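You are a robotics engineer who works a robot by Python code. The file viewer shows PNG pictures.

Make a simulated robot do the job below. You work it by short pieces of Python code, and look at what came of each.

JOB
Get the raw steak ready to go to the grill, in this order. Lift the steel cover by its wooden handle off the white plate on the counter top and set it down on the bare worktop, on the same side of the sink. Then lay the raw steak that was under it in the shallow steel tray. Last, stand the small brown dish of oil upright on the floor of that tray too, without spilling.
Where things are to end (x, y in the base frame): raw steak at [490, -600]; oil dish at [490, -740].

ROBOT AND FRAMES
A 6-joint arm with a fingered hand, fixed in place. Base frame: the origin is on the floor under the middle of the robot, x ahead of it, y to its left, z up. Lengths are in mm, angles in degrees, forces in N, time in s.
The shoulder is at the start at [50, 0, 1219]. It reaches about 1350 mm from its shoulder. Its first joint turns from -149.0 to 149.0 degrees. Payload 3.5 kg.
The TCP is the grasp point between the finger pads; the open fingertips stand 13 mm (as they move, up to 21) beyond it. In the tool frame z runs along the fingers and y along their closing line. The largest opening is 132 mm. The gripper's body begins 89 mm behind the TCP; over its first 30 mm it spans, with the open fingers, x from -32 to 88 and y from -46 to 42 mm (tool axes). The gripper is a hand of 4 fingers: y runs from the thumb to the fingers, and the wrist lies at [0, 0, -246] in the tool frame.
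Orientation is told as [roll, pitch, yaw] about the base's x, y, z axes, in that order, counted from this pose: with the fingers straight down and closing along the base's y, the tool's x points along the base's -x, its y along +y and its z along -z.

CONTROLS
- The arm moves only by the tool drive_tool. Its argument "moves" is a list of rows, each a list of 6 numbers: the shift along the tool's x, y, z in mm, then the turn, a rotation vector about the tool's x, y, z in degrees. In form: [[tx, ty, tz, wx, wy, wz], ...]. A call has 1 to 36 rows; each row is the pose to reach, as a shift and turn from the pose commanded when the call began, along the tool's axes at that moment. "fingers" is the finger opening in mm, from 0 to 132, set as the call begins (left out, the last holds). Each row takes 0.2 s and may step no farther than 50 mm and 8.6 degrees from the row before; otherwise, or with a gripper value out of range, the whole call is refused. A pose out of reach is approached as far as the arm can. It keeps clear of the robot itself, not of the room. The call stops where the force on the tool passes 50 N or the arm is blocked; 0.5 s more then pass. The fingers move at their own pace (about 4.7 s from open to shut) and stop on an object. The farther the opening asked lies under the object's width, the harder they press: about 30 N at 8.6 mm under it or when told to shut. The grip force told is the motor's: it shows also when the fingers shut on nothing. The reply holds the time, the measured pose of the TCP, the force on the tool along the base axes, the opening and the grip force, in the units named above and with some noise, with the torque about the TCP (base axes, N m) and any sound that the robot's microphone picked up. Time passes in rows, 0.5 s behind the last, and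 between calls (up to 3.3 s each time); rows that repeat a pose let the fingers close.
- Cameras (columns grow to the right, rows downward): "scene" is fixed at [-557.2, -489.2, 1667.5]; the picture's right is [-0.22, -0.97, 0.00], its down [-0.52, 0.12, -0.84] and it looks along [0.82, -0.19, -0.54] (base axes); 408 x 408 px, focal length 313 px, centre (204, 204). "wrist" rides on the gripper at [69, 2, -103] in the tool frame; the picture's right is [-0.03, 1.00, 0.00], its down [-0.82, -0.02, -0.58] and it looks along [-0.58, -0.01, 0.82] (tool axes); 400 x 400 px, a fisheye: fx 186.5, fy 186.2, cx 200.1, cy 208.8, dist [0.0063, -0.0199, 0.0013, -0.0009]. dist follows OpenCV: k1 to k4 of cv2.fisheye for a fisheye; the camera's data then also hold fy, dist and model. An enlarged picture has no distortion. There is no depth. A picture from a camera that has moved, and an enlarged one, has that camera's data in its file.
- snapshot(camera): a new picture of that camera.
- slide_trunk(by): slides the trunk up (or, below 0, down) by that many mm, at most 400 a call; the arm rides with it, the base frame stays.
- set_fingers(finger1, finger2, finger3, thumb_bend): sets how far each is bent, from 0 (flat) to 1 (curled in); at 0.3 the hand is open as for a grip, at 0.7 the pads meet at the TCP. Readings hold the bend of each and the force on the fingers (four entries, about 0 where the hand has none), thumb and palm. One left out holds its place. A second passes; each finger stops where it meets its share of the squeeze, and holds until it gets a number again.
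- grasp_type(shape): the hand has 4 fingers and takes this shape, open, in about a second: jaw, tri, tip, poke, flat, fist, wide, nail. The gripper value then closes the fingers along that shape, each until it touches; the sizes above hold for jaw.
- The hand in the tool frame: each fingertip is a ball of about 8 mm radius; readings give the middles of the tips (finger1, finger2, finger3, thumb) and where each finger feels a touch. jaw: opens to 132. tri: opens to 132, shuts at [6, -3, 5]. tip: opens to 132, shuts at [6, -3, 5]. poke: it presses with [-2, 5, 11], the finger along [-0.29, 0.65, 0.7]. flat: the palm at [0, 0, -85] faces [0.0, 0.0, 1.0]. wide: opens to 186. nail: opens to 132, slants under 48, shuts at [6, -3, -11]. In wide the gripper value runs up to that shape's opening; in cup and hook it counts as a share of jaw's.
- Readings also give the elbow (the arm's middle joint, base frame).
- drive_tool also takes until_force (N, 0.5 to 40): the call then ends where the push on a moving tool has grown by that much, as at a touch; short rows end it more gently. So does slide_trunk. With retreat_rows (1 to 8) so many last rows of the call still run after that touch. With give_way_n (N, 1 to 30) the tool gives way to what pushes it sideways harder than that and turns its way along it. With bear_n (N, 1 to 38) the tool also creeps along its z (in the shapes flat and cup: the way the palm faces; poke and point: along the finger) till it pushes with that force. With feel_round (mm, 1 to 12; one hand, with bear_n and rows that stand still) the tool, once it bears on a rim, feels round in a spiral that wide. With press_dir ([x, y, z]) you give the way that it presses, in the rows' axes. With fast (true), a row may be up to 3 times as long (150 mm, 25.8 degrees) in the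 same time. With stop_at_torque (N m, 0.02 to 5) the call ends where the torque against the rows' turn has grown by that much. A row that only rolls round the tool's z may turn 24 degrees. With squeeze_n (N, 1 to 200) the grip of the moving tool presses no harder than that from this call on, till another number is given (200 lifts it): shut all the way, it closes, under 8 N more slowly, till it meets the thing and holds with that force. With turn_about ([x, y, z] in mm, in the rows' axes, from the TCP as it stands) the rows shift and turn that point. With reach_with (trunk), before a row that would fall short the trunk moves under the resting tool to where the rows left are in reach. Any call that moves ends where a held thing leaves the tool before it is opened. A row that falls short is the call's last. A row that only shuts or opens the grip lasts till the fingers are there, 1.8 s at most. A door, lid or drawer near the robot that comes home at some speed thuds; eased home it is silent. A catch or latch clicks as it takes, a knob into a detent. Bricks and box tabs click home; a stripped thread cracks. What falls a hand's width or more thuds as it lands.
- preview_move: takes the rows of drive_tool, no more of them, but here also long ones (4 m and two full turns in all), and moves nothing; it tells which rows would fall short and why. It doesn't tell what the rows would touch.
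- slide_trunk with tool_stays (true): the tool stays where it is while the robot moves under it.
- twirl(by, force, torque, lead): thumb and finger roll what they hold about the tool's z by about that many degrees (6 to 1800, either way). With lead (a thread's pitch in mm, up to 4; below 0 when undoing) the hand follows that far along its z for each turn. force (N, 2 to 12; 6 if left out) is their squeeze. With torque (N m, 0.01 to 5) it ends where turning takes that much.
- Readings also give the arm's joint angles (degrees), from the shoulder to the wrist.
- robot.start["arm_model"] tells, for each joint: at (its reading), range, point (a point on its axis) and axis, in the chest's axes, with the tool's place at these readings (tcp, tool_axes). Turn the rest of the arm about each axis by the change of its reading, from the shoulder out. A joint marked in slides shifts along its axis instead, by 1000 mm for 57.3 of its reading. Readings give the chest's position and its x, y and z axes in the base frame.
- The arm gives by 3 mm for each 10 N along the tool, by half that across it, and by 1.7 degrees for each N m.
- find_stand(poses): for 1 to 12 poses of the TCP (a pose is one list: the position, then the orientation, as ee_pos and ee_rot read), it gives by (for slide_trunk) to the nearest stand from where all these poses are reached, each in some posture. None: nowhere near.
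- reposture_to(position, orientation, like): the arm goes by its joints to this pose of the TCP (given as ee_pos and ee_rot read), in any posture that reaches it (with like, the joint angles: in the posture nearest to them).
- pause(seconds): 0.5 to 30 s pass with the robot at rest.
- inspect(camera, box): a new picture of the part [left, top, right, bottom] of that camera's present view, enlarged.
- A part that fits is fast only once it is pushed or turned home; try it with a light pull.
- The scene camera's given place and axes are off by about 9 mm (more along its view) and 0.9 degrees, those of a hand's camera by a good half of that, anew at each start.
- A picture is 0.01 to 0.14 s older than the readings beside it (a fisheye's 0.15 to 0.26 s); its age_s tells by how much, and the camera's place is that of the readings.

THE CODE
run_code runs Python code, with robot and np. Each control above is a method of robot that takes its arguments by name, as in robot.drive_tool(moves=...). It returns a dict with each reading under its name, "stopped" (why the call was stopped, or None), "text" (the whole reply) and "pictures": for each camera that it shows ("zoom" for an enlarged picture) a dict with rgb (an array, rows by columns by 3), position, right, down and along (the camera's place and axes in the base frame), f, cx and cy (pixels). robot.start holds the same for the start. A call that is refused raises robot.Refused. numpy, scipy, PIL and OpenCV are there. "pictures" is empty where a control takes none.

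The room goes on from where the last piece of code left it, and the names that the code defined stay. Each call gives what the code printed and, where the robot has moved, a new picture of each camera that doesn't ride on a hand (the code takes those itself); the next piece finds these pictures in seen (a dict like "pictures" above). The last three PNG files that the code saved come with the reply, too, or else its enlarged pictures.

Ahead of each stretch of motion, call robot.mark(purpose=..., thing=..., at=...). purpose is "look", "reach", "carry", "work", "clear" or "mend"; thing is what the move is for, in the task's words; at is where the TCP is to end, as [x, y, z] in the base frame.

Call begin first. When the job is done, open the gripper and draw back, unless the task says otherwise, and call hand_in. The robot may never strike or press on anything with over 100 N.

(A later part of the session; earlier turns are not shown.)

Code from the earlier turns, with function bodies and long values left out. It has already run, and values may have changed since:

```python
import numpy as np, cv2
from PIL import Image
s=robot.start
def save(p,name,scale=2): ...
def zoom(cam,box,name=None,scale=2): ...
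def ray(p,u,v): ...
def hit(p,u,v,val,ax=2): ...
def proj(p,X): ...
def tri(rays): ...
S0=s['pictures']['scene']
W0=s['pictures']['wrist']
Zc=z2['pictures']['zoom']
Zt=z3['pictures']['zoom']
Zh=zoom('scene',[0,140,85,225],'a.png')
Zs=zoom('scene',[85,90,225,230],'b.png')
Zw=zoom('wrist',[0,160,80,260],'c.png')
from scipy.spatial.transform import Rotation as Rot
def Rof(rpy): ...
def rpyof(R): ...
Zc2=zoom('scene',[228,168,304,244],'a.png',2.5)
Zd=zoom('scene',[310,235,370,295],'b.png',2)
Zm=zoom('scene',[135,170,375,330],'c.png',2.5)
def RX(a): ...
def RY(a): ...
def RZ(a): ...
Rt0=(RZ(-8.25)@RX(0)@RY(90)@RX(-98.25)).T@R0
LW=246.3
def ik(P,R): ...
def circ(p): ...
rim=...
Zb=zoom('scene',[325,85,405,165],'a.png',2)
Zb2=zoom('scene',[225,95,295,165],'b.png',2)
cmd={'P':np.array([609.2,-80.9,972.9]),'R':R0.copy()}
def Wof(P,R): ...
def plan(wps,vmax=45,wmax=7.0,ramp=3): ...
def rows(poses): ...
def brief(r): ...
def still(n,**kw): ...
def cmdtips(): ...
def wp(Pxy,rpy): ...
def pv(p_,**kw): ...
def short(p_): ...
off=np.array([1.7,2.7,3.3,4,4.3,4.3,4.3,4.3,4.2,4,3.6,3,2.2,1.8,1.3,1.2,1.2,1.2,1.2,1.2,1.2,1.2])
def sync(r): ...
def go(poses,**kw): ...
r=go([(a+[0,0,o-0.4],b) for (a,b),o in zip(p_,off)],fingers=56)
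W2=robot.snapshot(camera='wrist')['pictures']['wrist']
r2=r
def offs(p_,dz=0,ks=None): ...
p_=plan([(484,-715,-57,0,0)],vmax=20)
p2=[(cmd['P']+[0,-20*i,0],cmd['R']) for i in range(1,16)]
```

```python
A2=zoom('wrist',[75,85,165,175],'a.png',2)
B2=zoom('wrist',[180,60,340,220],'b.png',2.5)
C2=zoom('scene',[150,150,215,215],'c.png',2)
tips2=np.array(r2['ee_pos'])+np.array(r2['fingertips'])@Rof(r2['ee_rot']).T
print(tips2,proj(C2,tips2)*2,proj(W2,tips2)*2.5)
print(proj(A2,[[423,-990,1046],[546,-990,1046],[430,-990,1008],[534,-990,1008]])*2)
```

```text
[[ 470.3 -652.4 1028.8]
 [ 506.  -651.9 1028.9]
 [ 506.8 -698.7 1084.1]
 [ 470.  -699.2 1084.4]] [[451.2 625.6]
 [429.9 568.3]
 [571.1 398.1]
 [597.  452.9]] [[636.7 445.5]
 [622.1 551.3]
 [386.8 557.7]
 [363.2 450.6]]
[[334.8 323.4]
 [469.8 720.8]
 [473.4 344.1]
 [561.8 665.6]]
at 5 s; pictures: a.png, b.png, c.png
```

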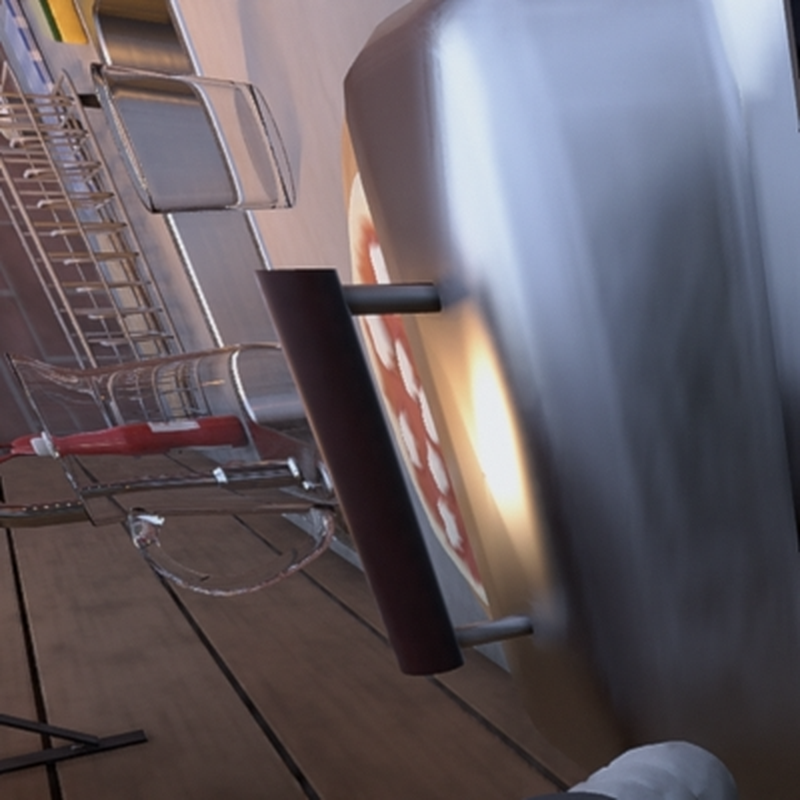

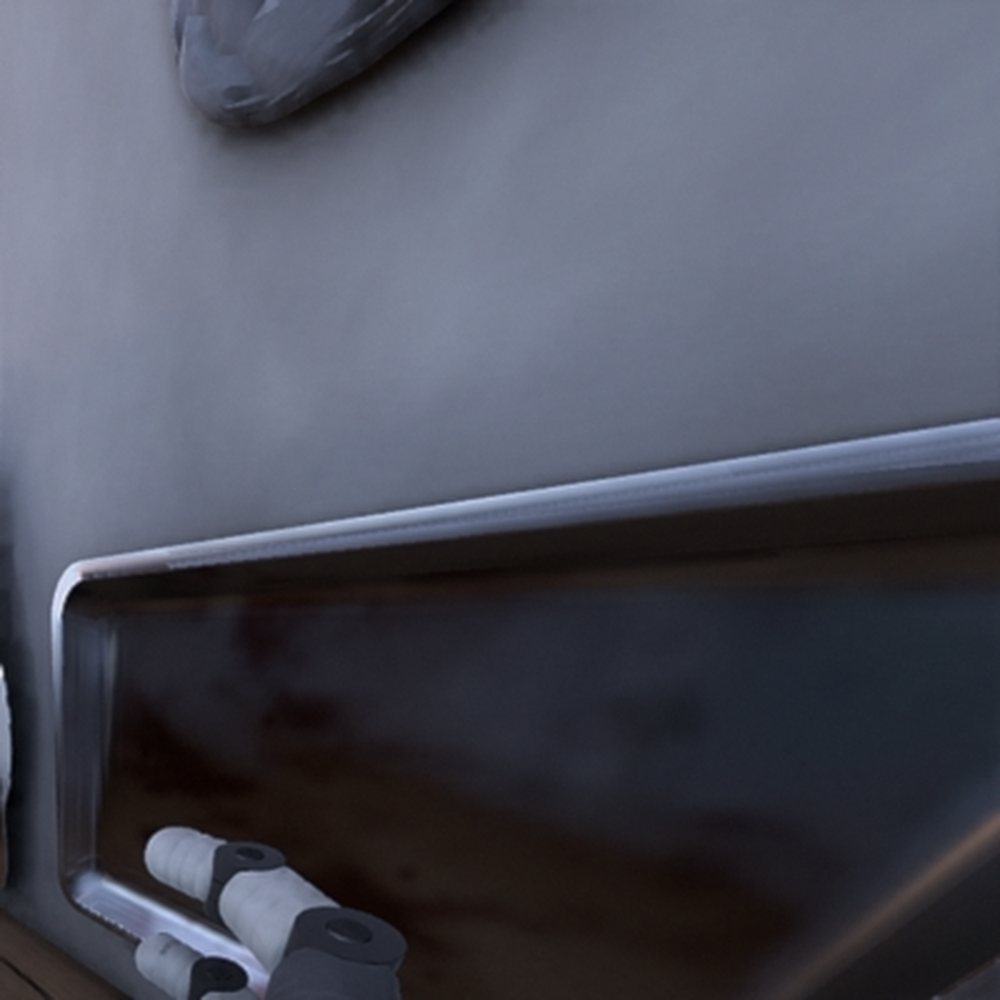

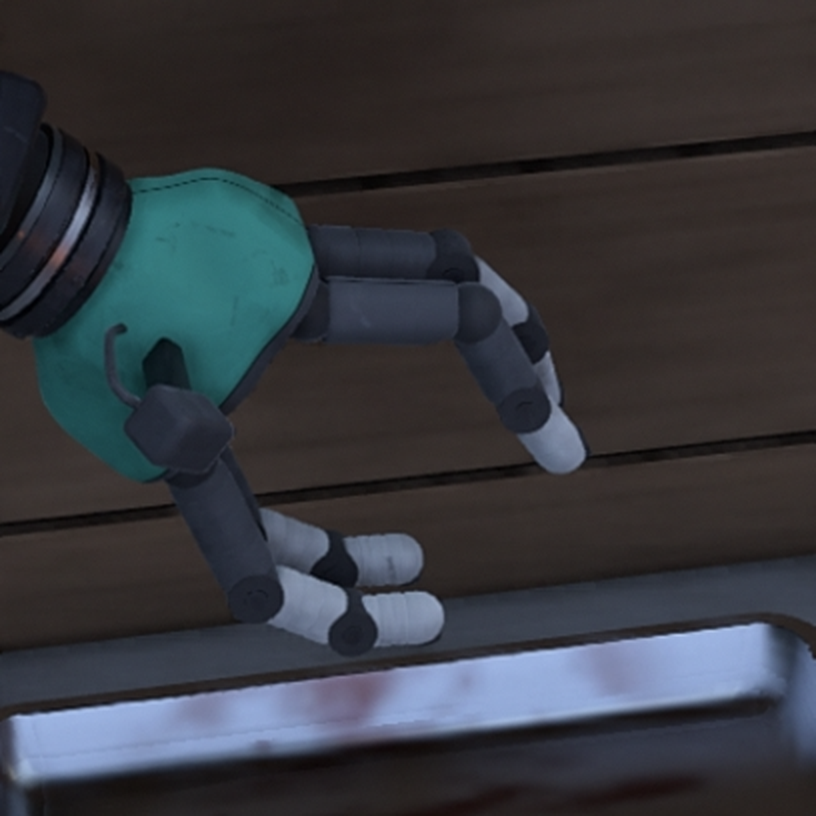

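```python
from scipy.optimize import least_squares
tips0=np.array(s['ee_pos'])+np.array(s['fingertips'])@Rof(s['ee_rot']).T
def tag(p,r=None):
    p['Rt']=None if r is None else Rof(r['ee_rot']); return p
for p in (S0,Zc,Zt,Zh,Zs,Zc2,Zd,Zm,Zb,Zb2,C2): tag(p)
for p in (W0,Zw): tag(p,s)
for p in (W2,A2,B2): tag(p,r2)
cal=np.zeros(12)
def fix(p,c=None):
    c=cal if c is None else c; q=dict(p)
    if p.get('Rt') is None: dR=Rot.from_rotvec(c[3:6],degrees=True).as_matrix(); dp=c[:3]
    else: dR=Rot.from_rotvec(p['Rt']@c[9:12],degrees=True).as_matrix(); dp=p['Rt']@c[6:9]
    q['position']=p['position']+dp
    for k in('right','down','along'): q[k]=dR@p[k]
    return q
known=[]
def addk(p,X,uv,sc,sig=1.2):
    for x,u in zip(X,uv):
        if u is not None: known.append((p,x,np.array(u)/sc,sig))
addk(Zh,tips0,[(178,728),(203,680),(573,637),(556,682)],2)
addk(C2,tips2,[(419,617),(399,559),None,(563,448)],2)
addk(W0,tips0,[(591,351),(568,428),(218,433),(193,359)],2)
addk(W2,tips2,[(614,436),(603,540),(378,545),(358,442)],2.5)
feat={'hn':[(Zc2,594/2.5,322/2.5),(A2,149,135.5)],'hf':[(Zc2,438/2.5,138/2.5),(A2,216,332.5)],
'pn':[(Zc2,570/2.5,422/2.5),(A2,219,148.5)],'pf':[(Zc2,440/2.5,257/2.5),(A2,265.5,312.5)],
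'corner':[(Zs,140,332),(Zw,43.5,205),(W2,897/2.5,803/2.5)],'br':[(Zb2,154,285.5),(A2,73,368.5)]}
def bundle():
    global cal
    names=list(feat); X0=[tri([ray(fix(p),u,v) for p,u,v in feat[n]])[0] for n in names]
    def res(x):
        c=x[:12]; out=list(c/np.array([7,7,7,.6,.6,.6,3.5,3.5,3.5,.35,.35,.35]))
        for p,X,uv,sig in known:
            o,d=ray(fix(p,c),*uv); out+=list(np.cross(X-o,d)/sig)
        for i,n in enumerate(names):
            X=x[12+3*i:15+3*i]
            for p,u,v in feat[n]:
                o,d=ray(fix(p,c),u,v); out+=list(np.cross(X-o,d)/1.2)
        return np.array(out)
    sol=least_squares(res,np.r_[cal,np.ravel(X0)]); cal=sol.x[:12]
    print('cal',np.round(cal,2).tolist(),'rms',np.sqrt(np.mean(sol.fun[12:]**2)),'max',abs(sol.fun).max())
    F={n:sol.x[12+3*i:15+3*i] for i,n in enumerate(names)}; print(F); return F
F=bundle()
H=F['corner'][2]
a=hit(fix(Zs),114/2,87/2,F['corner'][0],0);b=hit(fix(Zs),101/2,204/2,a[2]);print('shelf',a,b,hit(fix(Zs),107/2,239/2,b[0],0))
print('edge',[hit(fix(Zm),u/2.5,v/2.5,H) for u,v in [(29,783),(1019,600)]])
for hh in (20,25,30):
  print(hh,'tray scene',[hit(fix(Zt),u,v,H+hh) for u,v in [(26,150),(303,116),(353,216),(44,265)]])
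  print('tray wrist',[hit(fix(W2),u/2.5,v/2.5,H+hh) for u,v in [(492,260),(496,420),(600,186),(800,205),(560,512),(830,690),(960,650)]])
```

```text
cal [1.9, -47.45, -5.47, 1.29, 0.08, 1.22, 2.81, 6.21, -9.98, 0.65, -0.29, -0.03] rms 3.9479721107302614 max 21.923993966316907
{'hn': array([ 407.1, -989.1, 1051.7]), 'hf': array([ 521.9, -984.1, 1053.2]), 'pn': array([ 414.3, -988.8, 1014.3]), 'pf': array([ 515.7, -986. , 1014.8]), 'corner': array([ 666.6, -449.7,  915.3]), 'br': array([ 531.2, -947.9, 1168.4])}
shelf [ 666.6 -407.2 1353.2] [ 430.6 -414.3 1353.2] [ 430.6 -413.8 1334.2]
edge [array([  55.7, -464.3,  915.3]), array([   58.8, -1215.2,   915.3])]
20 tray scene [array([ 592.2, -506.5,  935.3]), array([ 589.5, -803.6,  935.3]), array([ 400.4, -808.3,  935.3]), array([ 392.5, -512.9,  935.3])]
tray wrist [array([ 432.6, -821.3,  935.3]), array([ 546.1, -822.2,  935.3]), array([ 388.4, -735.6,  935.3]), array([ 389.1, -635.5,  935.3]), array([ 592. , -755.9,  935.3]), array([ 597.7, -552.2,  935.3]), array([ 534. , -506.4,  935.3])]
25 tray scene [array([ 584.4, -506.7,  940.3]), array([ 581.6, -801.8,  940.3]), array([ 393.8, -806.5,  940.3]), array([ 386. , -513.1,  940.3])]
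tray wrist [array([ 432.2, -815. ,  940.3]), array([ 542.7, -815.9,  940.3]), array([ 389.1, -731.6,  940.3]), array([ 389.8, -634.1,  940.3]), array([ 587.4, -751.3,  940.3]), array([ 592.9, -553. ,  940.3]), array([ 530.9, -508.3,  940.3])]
30 tray scene [array([ 576.5, -506.9,  945.3]), array([ 573.7, -800. ,  945.3]), array([ 387.2, -804.6,  945.3]), array([ 379.5, -513.2,  945.3])]
tray wrist [array([ 431.7, -808.8,  945.3]), array([ 539.3, -809.6,  945.3]), array([ 389.7, -727.6,  945.3]), array([ 390.4, -632.7,  945.3]), array([ 582.8, -746.8,  945.3]), array([ 588.2, -553.7,  945.3]), array([ 527.8, -510.3,  945.3])]
at 5 s; pictures: none, as the robot has not moved
```

```python
feat['br']=[(Zb,111,255.5),(A2,73,368.5)];cal=np.zeros(12)
F=bundle()
H=F['corner'][2]
a=hit(fix(Zs),114/2,87/2,F['corner'][0],0);b=hit(fix(Zs),101/2,204/2,a[2]);print('shelf',a,b,hit(fix(Zs),107/2,239/2,b[0],0))
print('edge',[hit(fix(Zm),u/2.5,v/2.5,H) for u,v in [(29,783),(1019,600)]])
for hh in (20,25,30):
  print(hh,'tray scene',[hit(fix(Zt),u,v,H+hh) for u,v in [(26,150),(303,116),(353,216),(44,265)]])
  print('tray wrist',[hit(fix(W2),u/2.5,v/2.5,H+hh) for u,v in [(492,260),(496,420),(600,186),(800,205),(560,512),(830,690),(960,650)]])
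```

```text
cal [-12.65, -7.31, 7.85, 0.08, 0.17, -0.05, 0.6, 4.36, -6.12, 0.03, -0.07, -0.27] rms 0.25786792227389 max 1.8075126388788973
{'hn': array([ 410.9, -998.6, 1049.1]), 'hf': array([ 528.7, -996.3, 1050.1]), 'pn': array([ 417.9, -998.7, 1010.9]), 'pf': array([ 522.1, -998.4, 1010.7]), 'corner': array([ 671.7, -450.1,  910. ]), 'br': array([  666.4, -1474. ,  1153.1])}
shelf [ 671.7 -399.3 1357.8] [ 433.7 -401.1 1357.8] [ 433.7 -400.9 1338.4]
edge [array([  54.8, -452.6,  910. ]), array([   54.2, -1235.4,   910. ])]
20 tray scene [array([ 603.1, -507.3,  930. ]), array([ 603.7, -813.8,  930. ]), array([ 409. , -814.5,  930. ]), array([ 399.3, -509.4,  930. ])]
tray wrist [array([ 433.8, -825.2,  930. ]), array([ 547.8, -825.3,  930. ]), array([ 389.1, -739.8,  930. ]), array([ 389.7, -638.6,  930. ]), array([ 594.3, -759.1,  930. ]), array([ 602.1, -553.8,  930. ]), array([ 537.9, -506.8,  930. ])]
25 tray scene [array([ 595.3, -507.3,  935. ]), array([ 595.8, -811.7,  935. ]), array([ 402.4, -812.4,  935. ]), array([ 392.8, -509.3,  935. ])]
tray wrist [array([ 433.4, -819.1,  935. ]), array([ 544.4, -819.2,  935. ]), array([ 389.8, -735.9,  935. ]), array([ 390.4, -637.2,  935. ]), array([ 589.8, -754.7,  935. ]), array([ 597.4, -554.5,  935. ]), array([ 534.8, -508.7,  935. ])]
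30 tray scene [array([ 587.4, -507.2,  940. ]), array([ 588. , -809.6,  940. ]), array([ 395.9, -810.3,  940. ]), array([ 386.3, -509.2,  940. ])]
tray wrist [array([ 432.9, -813. ,  940. ]), array([ 541.1, -813. ,  940. ]), array([ 390.5, -731.9,  940. ]), array([ 391.1, -635.9,  940. ]), array([ 585.3, -750.3,  940. ]), array([ 592.7, -555.3,  940. ]), array([ 531.7, -510.7,  940. ])]
at 5 s; pictures: none, as the robot has not moved
```

```python
D2=tag(zoom('scene',[60,120,160,220]))
def draw(p,pts,name,scale=2.5,col=(255,255,0),lines=()):
    im=cv2.resize(p['rgb'],None,fx=scale,fy=scale,interpolation=cv2.INTER_CUBIC)
    im=(255*(im/255.)**0.7).astype(np.uint8)
    if len(pts):
      for q in proj(fix(p),np.array(pts,float))*scale: cv2.circle(im,(int(q[0]),int(q[1])),3,col,-1)
    for L in lines: cv2.polylines(im,[(proj(fix(p),np.array(L,float))*scale).astype(np.int32)],False,(0,255,0),1)
    Image.fromarray(im).save(name)
W=Wof(cmd['P'],cmd['R']);u=np.array([W[0]-50,W[1],0]);u/=np.linalg.norm(u)
draw(D2,[W-u*d+[0,0,h] for d in (0,50,100,150,200) for h in (-40,0,40,60,80)],'a.png')
```

```text
at 5 s; pictures: a.png
```

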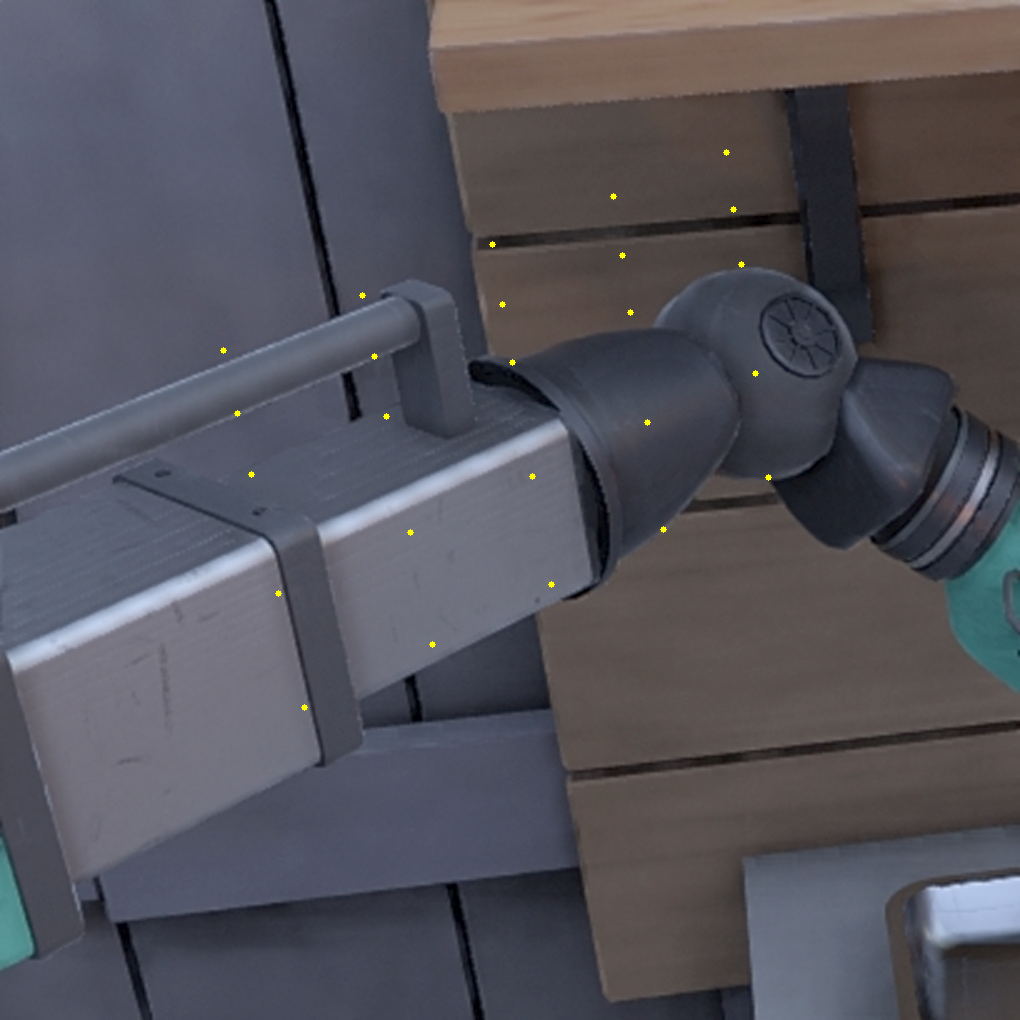

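```python
def like(P,R):
    q=ik(P,R); sl=(q['rad']-480)/2/1000*57.3
    return [float(x) for x in (q['q1'],0,sl,sl,q['q5'],q['q6'],q['q7'])]
def repo(xy,rpy,chestz,dz=-0.3):
    R=Rof(rpy);P=np.array([xy[0],xy[1],chestz+dz+LW*R[2,2]])
    r=robot.reposture_to(position=[float(x) for x in P],orientation=[float(x) for x in rpy],like=like(P,R))
    sync(r);print('aim',P);brief(r);return r
robot.mark(purpose='reach',thing='wooden handle of the steel cover',at=[470,-998,1050])
r3=repo((470,-962),(-55,0,0),1219.0)
W3=tag(robot.snapshot(camera='wrist')['pictures']['wrist'],r3)
Z3=tag(zoom('scene',[225,140,295,210]))
tips3=np.array(r3['ee_pos'])+np.array(r3['fingertips'])@Rof(r3['ee_rot']).T
pts=list(tips3)+[F[k] for k in('hn','hf','pn','pf')]
draw(W3,pts,'a.png');draw(Z3,pts,'b.png',2)
```

```text
aim [ 470.  -962.  1077.4]
{'stopped': None, 'clock': 6.9, 'ee_pos': [468.6, -962.2, 1078.5], 'ee_rot': [-54.9, 0.1, 0.2], 'wrist_force': [0.2, 0.0, -0.3], 'ft_torque': [0.03, -0.01, 0.0], 'opening': 55.9, 'finger_force': 0.1, 'shape': 'jaw', 'bend': [0.53, 0.53, 0.53, 0.53], 'finger forces': [0.0, 0.0, 0.1, 0.0, 0.1, 0.1], 'fingertips': [[17.8, 36.3, 5.3], [-17.9, 36.5, 5.0], [-18.5, -35.9, 4.8], [18.3, -36.4, 4.9]], 'joint angles': [61.1, 0.0, 11.1, 11.1, -34.5, -44.2, -136.4], 'trunk travel left (down, up)': [-884.0, 86.0], 'chest position': [-0.3, 0.3, 1218.8]}
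at 7 s; pictures: scene, a.png, b.png
```

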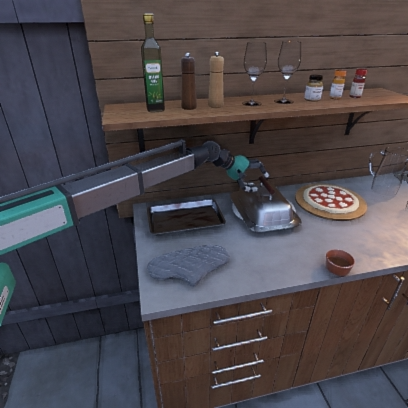

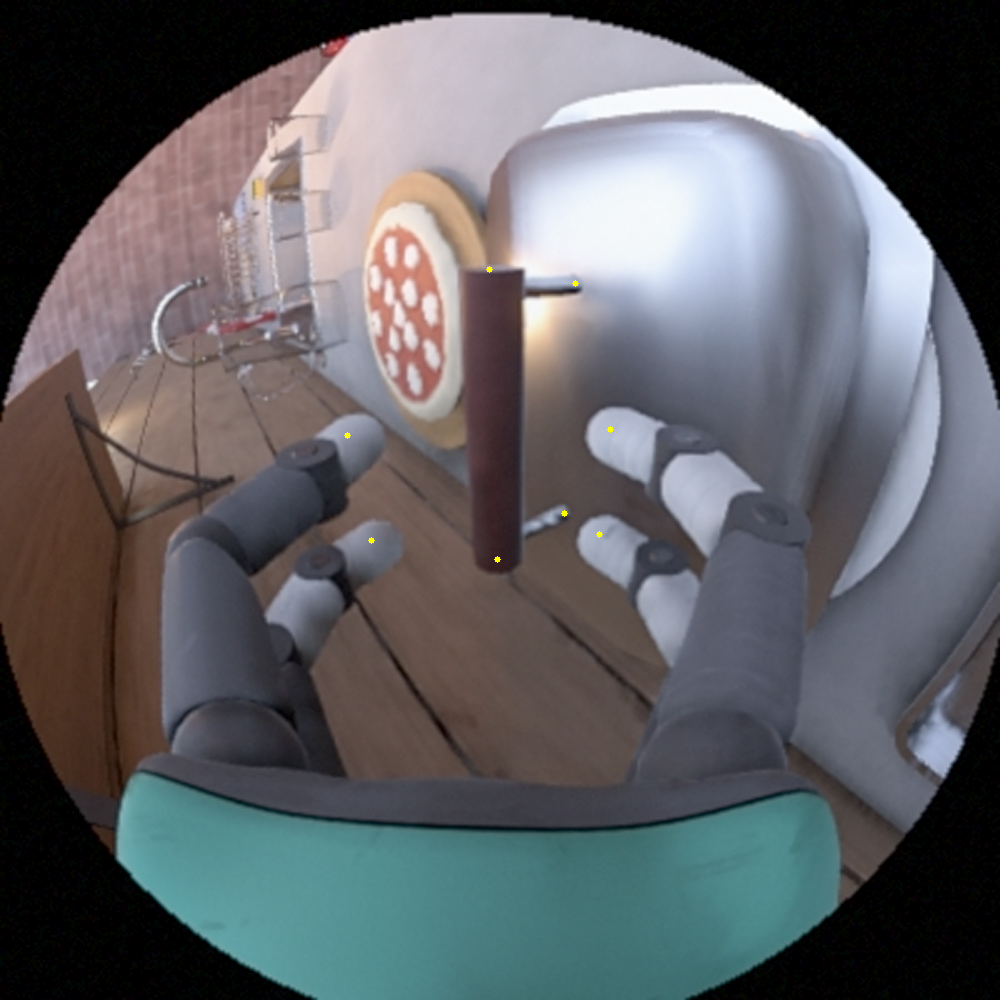

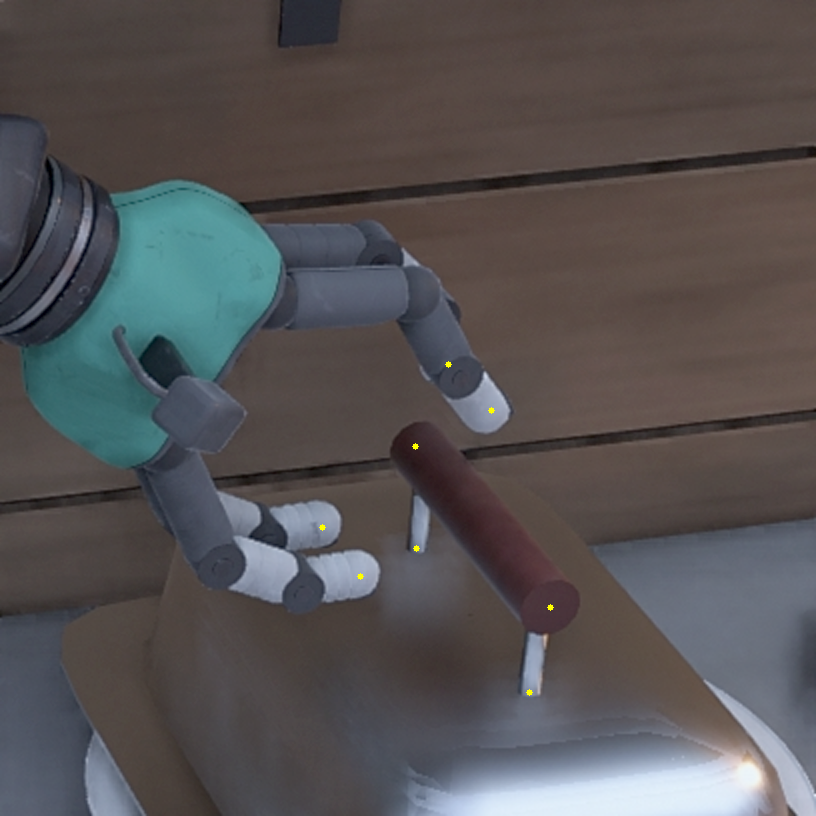

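```python
feat['hn'].append((W3,492/2.5,271/2.5));feat['pn'].append((W3,578/2.5,285/2.5));feat['pf'].append((W3,564/2.5,513/2.5));feat['hf'].append((W3,497/2.5,561/2.5))
addk(Z3,tips3,[(357,574),(319,524),None,(488,410)],2)
F=bundle();H=910
mitt=np.array([hit(fix(Zm),u/2.5,v/2.5,H+6)[:2] for u,v in [(52,590),(65,625),(110,638),(190,632),(225,655),(252,665),(280,640),(320,600),(380,578),(403,555),(402,525),(375,497),(335,487),(270,492),(200,507),(130,527),(75,552)]])
print('mitt',mitt[7:14],[hit(fix(B2),u/2.5,v/2.5,H+8) for u,v in [(172,10),(182,80),(235,127)]])
hc=(F['pn']+F['pf'])/2
for hh in (20,24,28):
    fl=np.array([hit(fix(Zc2),u/2.5,v/2.5,H+hh)[:2] for u,v in [(75,322),(35,345),(30,385),(268,792),(328,842),(400,857),(945,775),(990,740),(980,690)]])
    pl=np.array([hit(fix(Zc2),u/2.5,v/2.5,H+hh-1)[:2] for u,v in [(68,467),(57,515),(72,580),(115,640),(160,675),(205,702),(778,410),(840,462),(890,522),(907,580)]])
    print(hh,fl.min(0),fl.max(0),(fl.min(0)+fl.max(0))/2,circ(pl)[:2])
plc,plr,_=circ(pl)
dc,dr,_=circ(np.array([hit(fix(Zd),u/2,v/2,H+44)[:2] for u,v in rim]));print('dish',dc,dr)
def sd(pts,c,yaw,hx=155,hy=113,rc=33):
    q=np.abs((np.atleast_2d(pts)-c)@RZ(yaw)[:2,:2])-[hx-rc,hy-rc]
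    return np.linalg.norm(np.maximum(q,0),axis=1)+np.minimum(q.max(1),0)-rc
md=np.concatenate([np.linspace(a,b,8) for a,b in zip(mitt,np.roll(mitt,-1,0))])
td=np.r_[np.linspace([391,-509],[391,-815],40),np.linspace([391,-815],[593,-815],30)]
def clr(c,yaw):
    a=np.radians(yaw);xm=c[0]-(122*abs(np.cos(a))+80*abs(np.sin(a))+33)
    return np.array([sd(md,c,yaw).min(),sd(td,c,yaw).min(),sd(plc,c,yaw)[0]-plr,sd(dc,c,yaw)[0]-dr,xm-54])
for yaw in range(-90,91,10):
    best=max(((min(clr(np.array([x,y]),yaw)+[0,0,0,0,12]),x,y) for x in range(160,280,3) for y in range(-980,-860,3)))
    print(yaw,best[1:],clr(np.array(best[1:]),yaw))
```

```text
cal [-13.81, -5.55, 8.9, 0.07, 0.19, -0.14, 0.53, 3.98, -5.7, -0.06, -0.09, -0.35] rms 0.29342847582526216 max 1.9727566001219707
{'hn': array([ 411.5, -999.6, 1048.1]), 'hf': array([ 529.7, -997.6, 1049.4]), 'pn': array([ 418.5, -999.5, 1009.8]), 'pf': array([ 522.7, -999.8, 1009.6]), 'corner': array([ 672.2, -450. ,  909.2]), 'br': array([  668.6, -1478.2,  1151.7])}
mitt [[ 173.1 -688.5]
 [ 186.1 -741.9]
 [ 207.8 -768. ]
 [ 243.4 -778. ]
 [ 283.7 -765.7]
 [ 304.7 -735. ]
 [ 311.  -677.7]] [array([ 261.3, -772.9,  918. ]), array([ 275. , -766.7,  918. ]), array([ 291.8, -743.8,  918. ])]
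20 [  324.  -1120.2] [ 638.3 -889.7] [  481.1 -1004.9] (array([  481. , -1004.1]), np.float64(136.1))
24 [  319.2 -1116.8] [ 631.8 -887.6] [  475.5 -1002.2] (array([  475.4, -1001.3]), np.float64(135.4))
28 [  314.4 -1113.5] [ 625.3 -885.4] [ 469.9 -999.5] (array([ 469.8, -998.6]), np.float64(134.7))
dish [   94.9 -1120.1] 46.0
-90 (223, -935) [ 2.  55.  -0.9  0.3 56. ]
-80 (211, -938) [-3.1 85.6 -3.4 -3.3 24. ]
-70 (193, -944) [ -5.3 117.2  -4.5  -5.9 -10.9]
-60 (193, -980) [ 32.7 141.  -13.9  -4.  -24.3]
-50 (196, -896) [-21.7  88.4 -20.6  62.5 -30.7]
-40 (205, -890) [-17.7  64.  -16.9  88.  -26.9]
-30 (211, -890) [ -8.9  42.  -11.3  98.3 -21.7]
-20 (211, -884) [ -5.1  19.   -7.3 102.5 -18. ]
-10 (202, -881) [ -4.4  22.6  -5.6  95.  -19. ]
0 (190, -887) [ -4.   46.   -6.8  74.1 -19. ]
10 (193, -887) [-14.4  52.5 -15.1  54.3 -28. ]
20 (196, -896) [-20.2  55.9 -18.9  29.  -33. ]
30 (199, -914) [-21.3  60.8 -21.2   6.  -33.7]
40 (202, -932) [-18.7  65.  -19.    1.9 -29.9]
50 (205, -944) [ -6.9  63.4  -9.7   4.6 -21.7]
60 (208, -950) [ 4.2 54.1  3.3  2.8 -9.3]
70 (202, -938) [ 6.7 47.5 24.6  6.7 -1.9]
80 (220, -935) [ 3.7 39.3  9.3  3.7 33. ]
90 (223, -935) [ 2.  55.  -0.9  0.3 56. ]
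at 7 s; pictures: none, as the robot has not moved
```

```python
gx,gy=np.meshgrid(np.arange(-40,54,2.),np.arange(-1100,-700,2.));G=np.c_[gx.ravel(),gy.ravel()]
for yaw in range(-35,6,5):
    c=max((x,y) for x in range(150,230,1) for y in range(-920,-870,2) if min(clr(np.array([x,y]),yaw)[:4])>=7)
    print(yaw,c,clr(np.array(c),yaw),(sd(G,np.array(c),yaw)<0).sum()*4/(310*226))
def arc(xy,rpy,n):
    W0_=Wof(cmd['P'],cmd['R']);a=np.r_[cmd['P'][:2],rpyof(cmd['R'])];b=np.r_[xy,rpy];out=[]
    for i in range(1,n+1):
        t=i/n; t=0.5*t+0.5*(3*t*t-2*t**3); v=a+(b-a)*t;R=Rof(v[2:]);out.append((np.array([v[0],v[1],W0_[2]+LW*R[2,2]]),R))
    return out
def centre(p_):
    ok=[dz for dz in np.arange(-6,6.1,0.5) if short([(a+[0,0,dz],b) for a,b in p_]) is None]
    return (min(ok),max(ok)) if ok else None
p_=arc((470.5,-999),(-46.3,0,0.3),4)
print(p_[-1][0],Wof(cmd['P'],cmd['R']),centre(p_),cmdtips(),tips3)
```

```text
-35 (179, -896) [  8.4  75.1   7.3  72.8 -53.8] 0.062460747930345416
-30 (186, -894) [  7.   59.3   8.3  82.3 -46.7] 0.0517270910648016
-25 (191, -894) [  8.3  47.4   7.1  86.5 -40.4] 0.04379103625463888
-20 (192, -890) [  7.1  37.5   8.5  90.4 -37. ] 0.042363688267199544
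-15 (191, -890) [  8.7  35.1   7.7  88.1 -34.5] 0.04464744504710248
-10 (187, -890) [  7.1  39.1   7.6  83.6 -34. ] 0.05726520125606623
-5 (181, -894) [  8.   49.1   7.1  73.7 -34.5] 0.07924636026263203
0 (174, -900) [  9.   62.1   7.1  61.1 -35. ] 0.10316871253211533
5 (168, -906) [  7.9  75.1   7.1  47.9 -47.5] 0.12092492149586069
[ 470.5 -999.  1050. ] [ 468.1 -760.7 1220.1] (np.float64(-3.0), np.float64(3.0)) every row is in reach
fingertips at the last pose, as now bent (base frame): [[452.0, -945.0, 1045.0], [488.0, -945.0, 1045.0], [488.0, -987.0, 1104.0], [452.0, -987.0, 1104.0]] [[ 450.7 -945.7 1045.8]
 [ 486.4 -945.2 1045.7]
 [ 487.2 -986.7 1105.1]
 [ 450.4 -987.2 1105.5]]
at 7 s; pictures: scene
```

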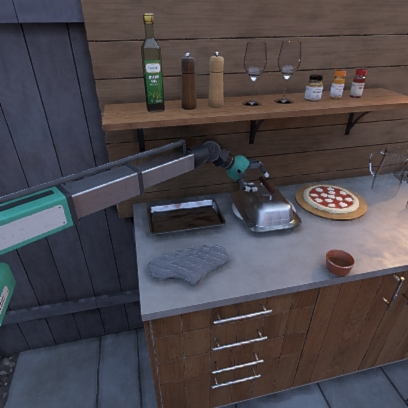

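```python
cmd['P'],cmd['R']=np.array([470,-962,1077.4]),Rof([-55,0,0])
def repo(xy,rpy,chestz,dz=-0.3):
    R=Rof(rpy);P=np.array([xy[0],xy[1],chestz+dz+LW*R[2,2]])
    r=robot.reposture_to(position=[float(x) for x in P],orientation=[float(x) for x in rpy],like=like(P,R))
    if r['stopped'] is None: cmd['P'],cmd['R']=P,R
    else: sync(r)
    print('aim',P);brief(r);return r
p_=arc((470.5,-999),(-46.4,0,0.2),4)
robot.mark(purpose='reach',thing='wooden handle of the steel cover',at=[470,-999,1049])
r4=go(p_,fingers=42)
def tipsof(r): return np.array(r['ee_pos'])+np.array(r['fingertips'])@Rof(r['ee_rot']).T
def wsnap(r): return tag(robot.snapshot(camera='wrist')['pictures']['wrist'],r)
W4=wsnap(r4);Z4=tag(zoom('scene',[225,140,295,210]))
pts=list(tipsof(r4))+[F[k] for k in('hn','hf','pn','pf')]
draw(W4,pts,'a.png',2);draw(Z4,pts,'b.png',2)
```

```text
{'stopped': None, 'clock': 8.2, 'ee_pos': [470.6, -997.7, 1048.2], 'ee_rot': [-46.5, 0.0, 0.2], 'wrist_force': [-0.1, -0.7, 0.0], 'ft_torque': [-0.01, 0.0, -0.01], 'opening': 41.7, 'finger_force': 0.1, 'shape': 'jaw', 'bend': [0.58, 0.58, 0.58, 0.58], 'finger forces': [0.1, 0.0, 0.0, 0.0, 0.0, 0.1], 'fingertips': [[18.5, 28.1, 4.9], [-17.6, 27.6, 4.7], [-17.6, -28.3, 5.0], [17.9, -28.9, 5.0]], 'joint angles': [62.8, 0.0, 12.6, 12.6, -25.6, -49.7, -143.4], "joints allow a turn about the tool's z of": [310.0, -20.0], 'trunk travel left (down, up)': [-884.0, 86.0], 'chest position': [-0.3, 0.4, 1218.8]}
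at 8 s; pictures: scene, a.png, b.png
```

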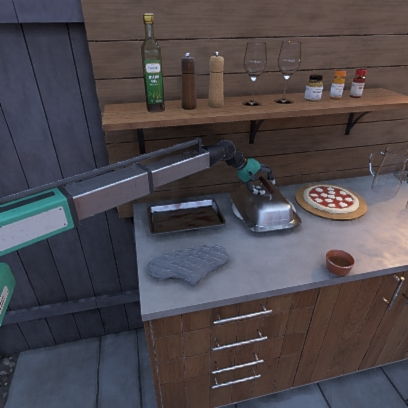

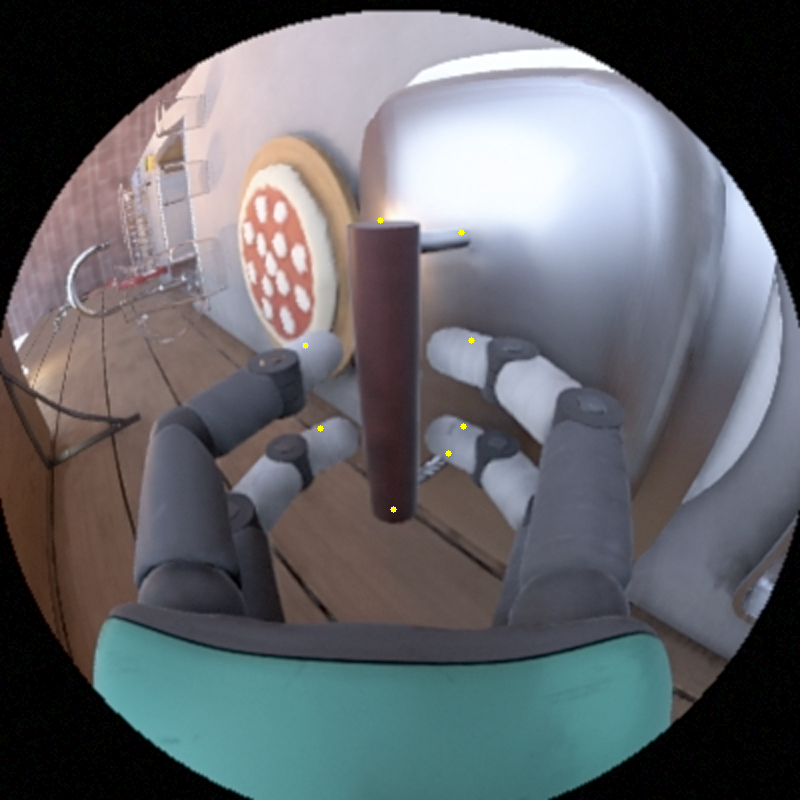

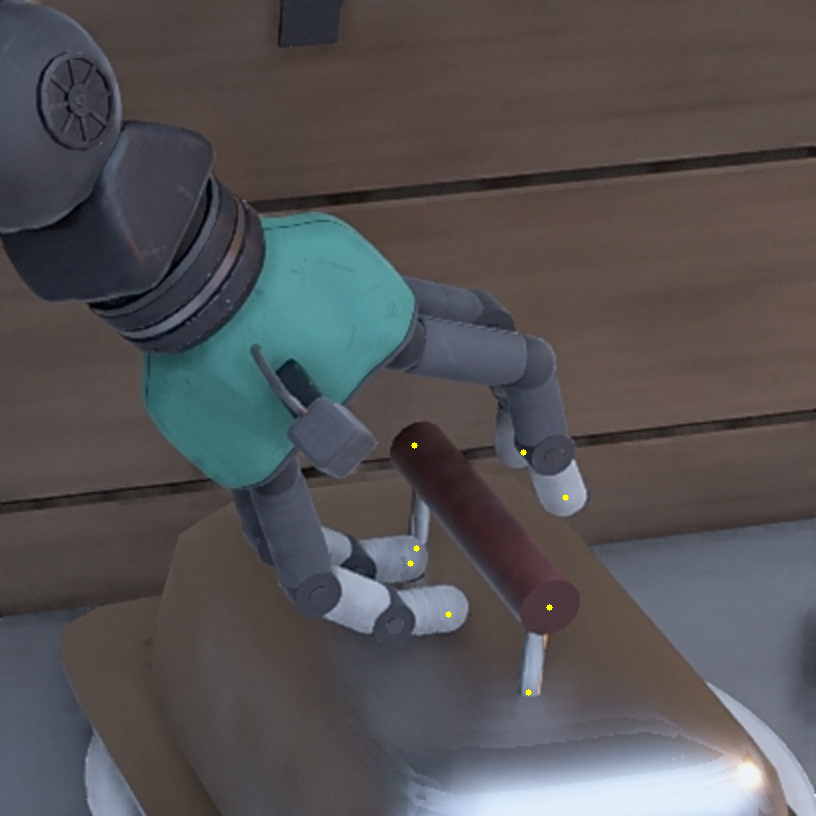

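```python
r5=still(1,fingers=0,squeeze_n=25)
W5=wsnap(r5);Z5=tag(zoom('scene',[225,140,295,210]))
pts=list(tipsof(r5))+[F[k] for k in('hn','hf','pn','pf')]
draw(W5,pts,'a.png',2);draw(Z5,pts,'b.png',2)
```

```text
{'stopped': None, 'clock': 10.4, 'ee_pos': [470.8, -997.8, 1048.7], 'ee_rot': [-46.5, 0.1, 0.2], 'wrist_force': [-1.0, -1.4, -0.3], 'mean force': [0.0, -0.62, 0.22], 'ft_torque': [0.02, 0.07, 0.0], 'opening': 16.8, 'finger_force': 25.3, 'shape': 'jaw', 'bend': [0.65, 0.65, 0.66, 0.65], 'finger forces': [22.0, 21.9, 20.6, 0.0, 23.5, 0.0], 'fingertips': [[18.4, 15.1, 5.6], [-18.2, 15.5, 4.6], [-18.0, -14.9, 4.3], [18.8, -13.9, 5.4]], 'touch': [[17.6, 12.7, 3.5], [-18.1, 11.9, 4.7], [-18.4, -10.2, 4.1], [18.6, -10.0, 4.1]], 'joint angles': [62.8, 0.0, 12.6, 12.6, -25.7, -49.8, -143.5], "joints allow a turn about the tool's z of": [310.0, -20.0], 'trunk travel left (down, up)': [-884.0, 86.0], 'chest position': [-0.2, 0.1, 1218.8]}
at 10 s; pictures: scene, a.png, b.png
```

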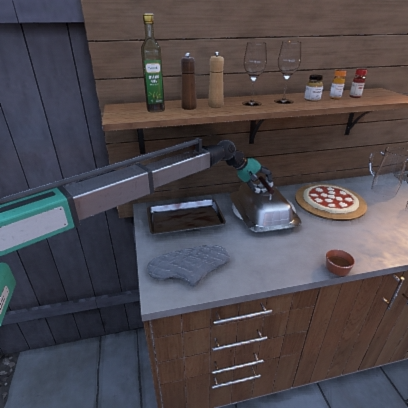

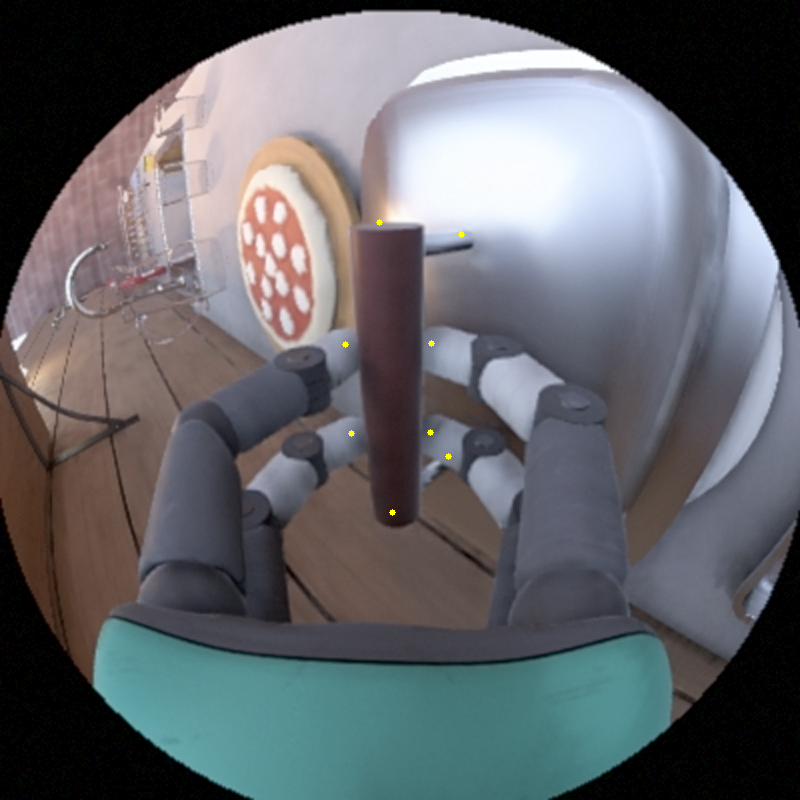

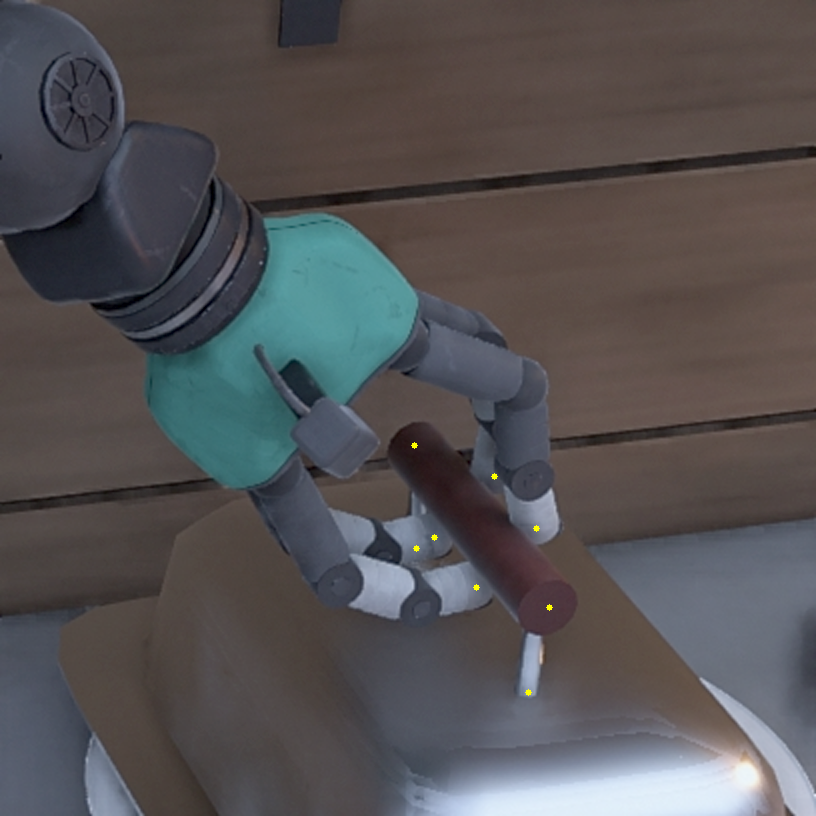

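```python
chz=1218.8
def trunk(by,**kw):
    global chz
    r=robot.slide_trunk(by=float(by),**kw); nz=r['chest position'][2]
    cmd['P']=cmd['P']+[0,0,nz-chz]; chz=nz; brief(r); return r
robot.mark(purpose='carry',thing='steel cover',at=[191,-891,1021])
r6=trunk(45)
W6=wsnap(r6);Z6=tag(zoom('scene',[195,115,315,245]))
def outline(c,yaw,z,hx=155,hy=113,rc=33):
    pts=[]
    for k,(sx,sy) in enumerate([(1,1),(-1,1),(-1,-1),(1,-1)]):
        for a in np.radians(np.array([0,45,90])+90*k): pts.append([sx*(hx-rc)+rc*np.cos(a),sy*(hy-rc)+rc*np.sin(a),0])
    pts=np.array(pts+pts[:1])@RZ(yaw).T+[c[0],c[1],z]; return pts
e=r6['ee_pos'];L=[outline(e,0,e[2]-111)]
draw(W6,tipsof(r6),'a.png',2);draw(Z6,tipsof(r6),'b.png',2.5,lines=L)
```

```text
{'stopped': None, 'clock': 11.5, 'ee_pos': [471.9, -996.7, 1095.4], 'ee_rot': [-46.5, 0.0, 0.2], 'wrist_force': [-1.4, 0.4, -4.6], 'ft_torque': [0.03, -0.01, 0.03], 'opening': 16.7, 'finger_force': 25.0, 'shape': 'jaw', 'bend': [0.65, 0.65, 0.66, 0.65], 'finger forces': [24.2, 22.9, 20.1, 0.1, 23.1, 0.0], 'fingertips': [[17.8, 16.7, 5.2], [-18.2, 15.5, 4.6], [-18.0, -14.9, 4.3], [18.4, -14.3, 4.6]], 'touch': [[18.2, 12.3, 4.2], [-18.1, 11.9, 4.4], [-17.2, -9.4, 4.1], [17.3, -9.6, 3.8]], 'joint angles': [62.8, 0.0, 12.6, 12.6, -25.6, -49.8, -143.4], 'trunk travel left (down, up)': [-929.0, 41.0], 'chest position': [0.5, -0.7, 1264.5]}
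at 12 s; pictures: scene, a.png, b.png
```

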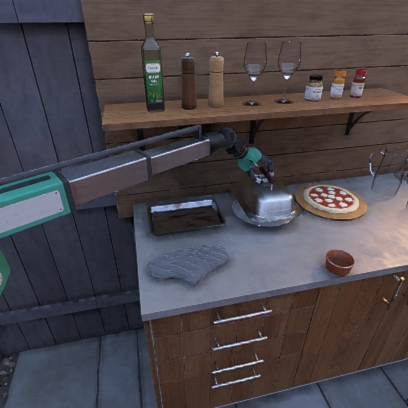

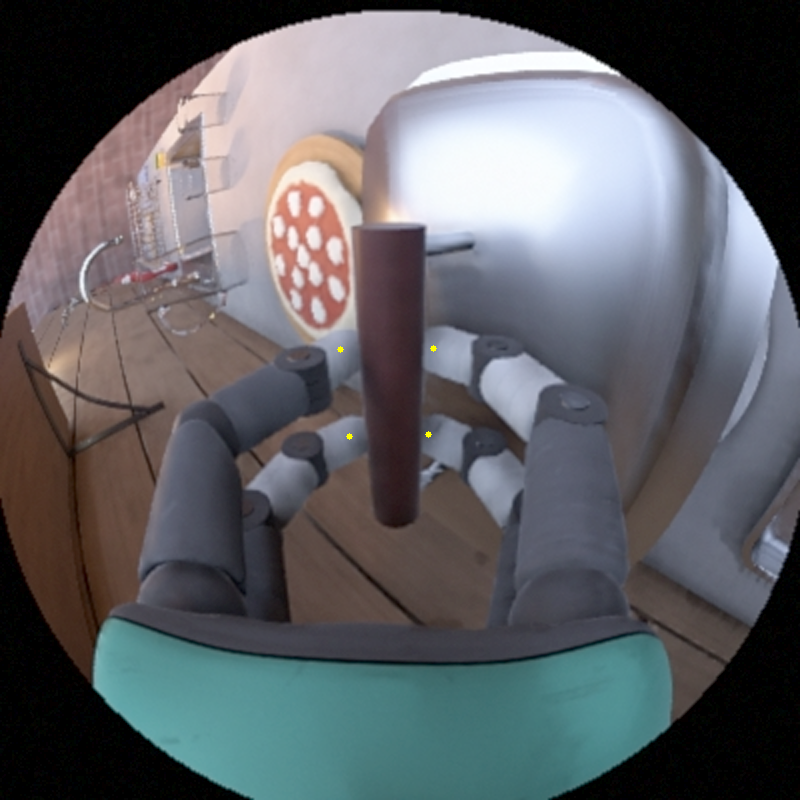

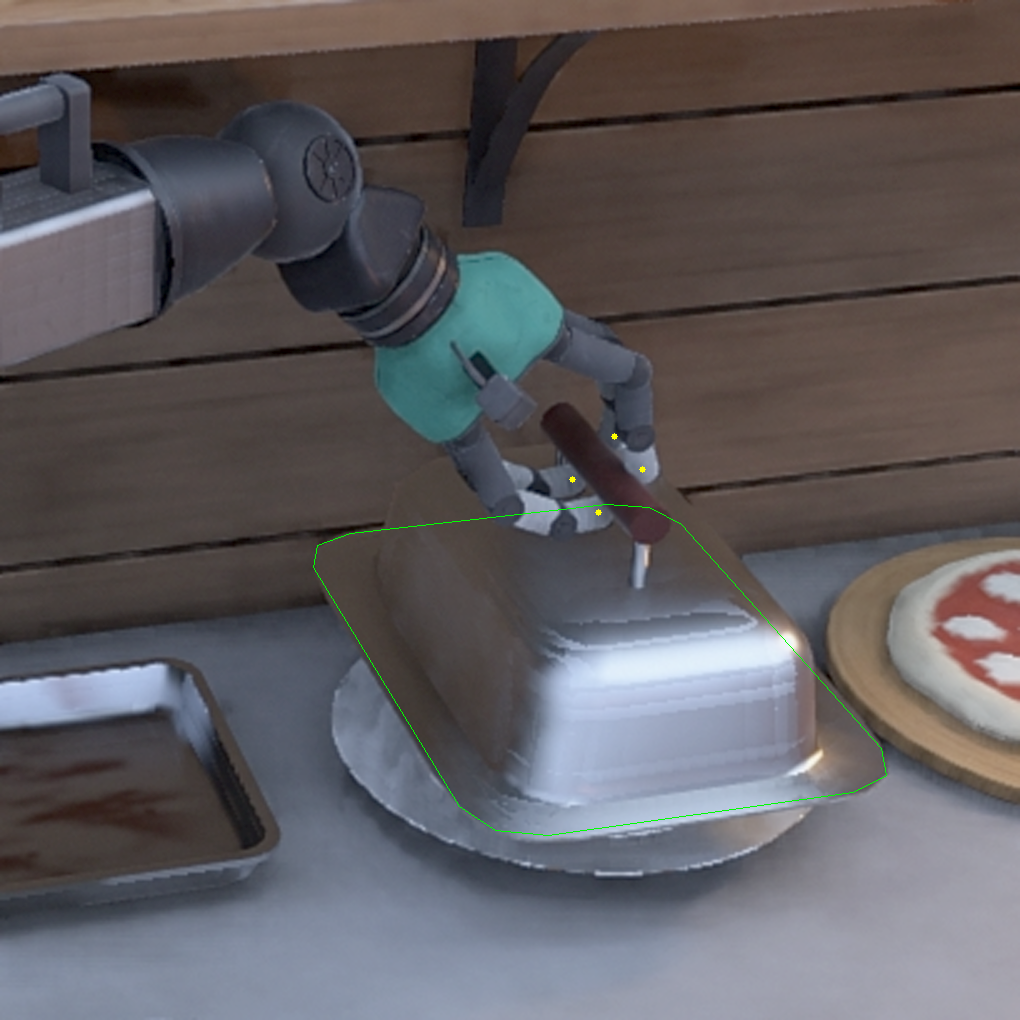

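```python
pl=np.array([hit(fix(Z6),u/2.5,v/2.5,937)[:2] for u,v in [(362,657),(338,688),(332,725),(350,772),(400,812),(470,847),(550,869),(620,875),(700,868),(765,847),(808,812)]]+[hit(fix(Zc2),u/2.5,v/2.5,937)[:2] for u,v in [(778,410),(840,462),(890,522),(907,580)]])
plc,plr,e_=circ(pl);print(plc,plr,e_)
print(clr(np.array([190,-892]),-19))
def fk(q,cz):
    rad=480+(q[2]+q[3])/57.3*1000;R=RZ(-q[0])@RX(q[4])@RY(-q[5])@RX(q[6])@Rt0
    return np.array([50,0,cz])+RZ(-q[0])@[rad,0,0]+LW*R[:,2],R
def jpath(xy,rpy):
    R=Rof(rpy);P=np.array([*xy,chz+LW*R[2,2]]);a=np.array(like(cmd['P'],cmd['R']));b=np.array(like(P,R));print(a,b)
    up=cmd['R'].T@[0,0,1];mx=0
    for t in np.linspace(0,1,7):
        P_,R_=fk(a+(b-a)*t,chz);tl=np.degrees(np.arccos(min(1,(R_@up)[2])));mx=max(mx,tl);print(P_,rpyof(R_),round(tl,1))
    return mx
mx=jpath((190,-892),(-46.4,0,-19))
```

```text
[ 469.2 -999.1] 134.4 [-0.1  0.4  0.3  1.2 -1.9 -1.5  0.1  0.6  1.1  1.3 -0.5  1.5 -1.3 -0.5
 -0.8]
[ 10.   39.4   9.5  87.6 -38.4]
[  62.9    0.    12.7   12.7  -25.4  -49.8 -143.7] [  74.7    0.     7.7    7.7  -30.6  -53.3 -135.3]
[ 470.6 -999.1 1094.6] [-46.4   0.    0.2] 0.0
[ 420.1 -986.6 1094.4] [-46.3   0.   -3. ] 0.1
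[ 371.  -971.9 1094.2] [-46.3   0.   -6.2] 0.1
[ 323.3 -955.  1094.2] [-46.3   0.   -9.4] 0.1
[ 277.1 -935.9 1094.2] [-46.3   0.  -12.6] 0.1
[ 232.6 -914.9 1094.3] [-46.3   0.  -15.8] 0.1
[ 189.8 -891.9 1094.5] [-46.4  -0.  -19. ] 0.0
at 12 s; pictures: none, as the robot has not moved
```

```python
r7=repo((191,-892),(-46.4,0,-19),1264.0)
W7=wsnap(r7);Z7=tag(zoom('scene',[195,165,355,325]));P7=tag(zoom('scene',[228,170,304,246]))
e=r7['ee_pos'];L=[outline(e,-19,e[2]-111),outline(e,-19,H)]
draw(W7,tipsof(r7),'a.png',2.5);draw(Z7,tipsof(r7),'b.png',2.5,lines=L);draw(P7,[],'c.png',2.5)
```

```text
aim [ 191.  -892.  1093.8]
{'stopped': None, 'clock': 13.1, 'ee_pos': [190.0, -892.1, 1095.3], 'ee_rot': [-46.3, -0.2, -19.0], 'wrist_force': [0.2, 0.0, -5.2], 'ft_torque': [-0.03, 0.01, 0.01], 'opening': 16.7, 'finger_force': 24.7, 'shape': 'jaw', 'bend': [0.65, 0.65, 0.66, 0.65], 'finger forces': [24.2, 23.0, 20.7, 0.0, 22.9, 0.0], 'fingertips': [[17.8, 16.7, 5.2], [-18.2, 15.5, 4.6], [-18.0, -14.9, 4.3], [18.4, -14.3, 4.6]], 'touch': [[18.3, 12.0, 3.9], [-18.4, 11.4, 3.8], [-17.9, -9.4, 3.6], [17.4, -10.0, 4.5]], 'joint angles': [74.6, 0.0, 7.7, 7.7, -30.6, -53.3, -135.2], 'trunk travel left (down, up)': [-929.0, 41.0], 'chest position': [0.2, -0.5, 1264.4]}
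at 13 s; pictures: scene, a.png, b.png, c.png
```

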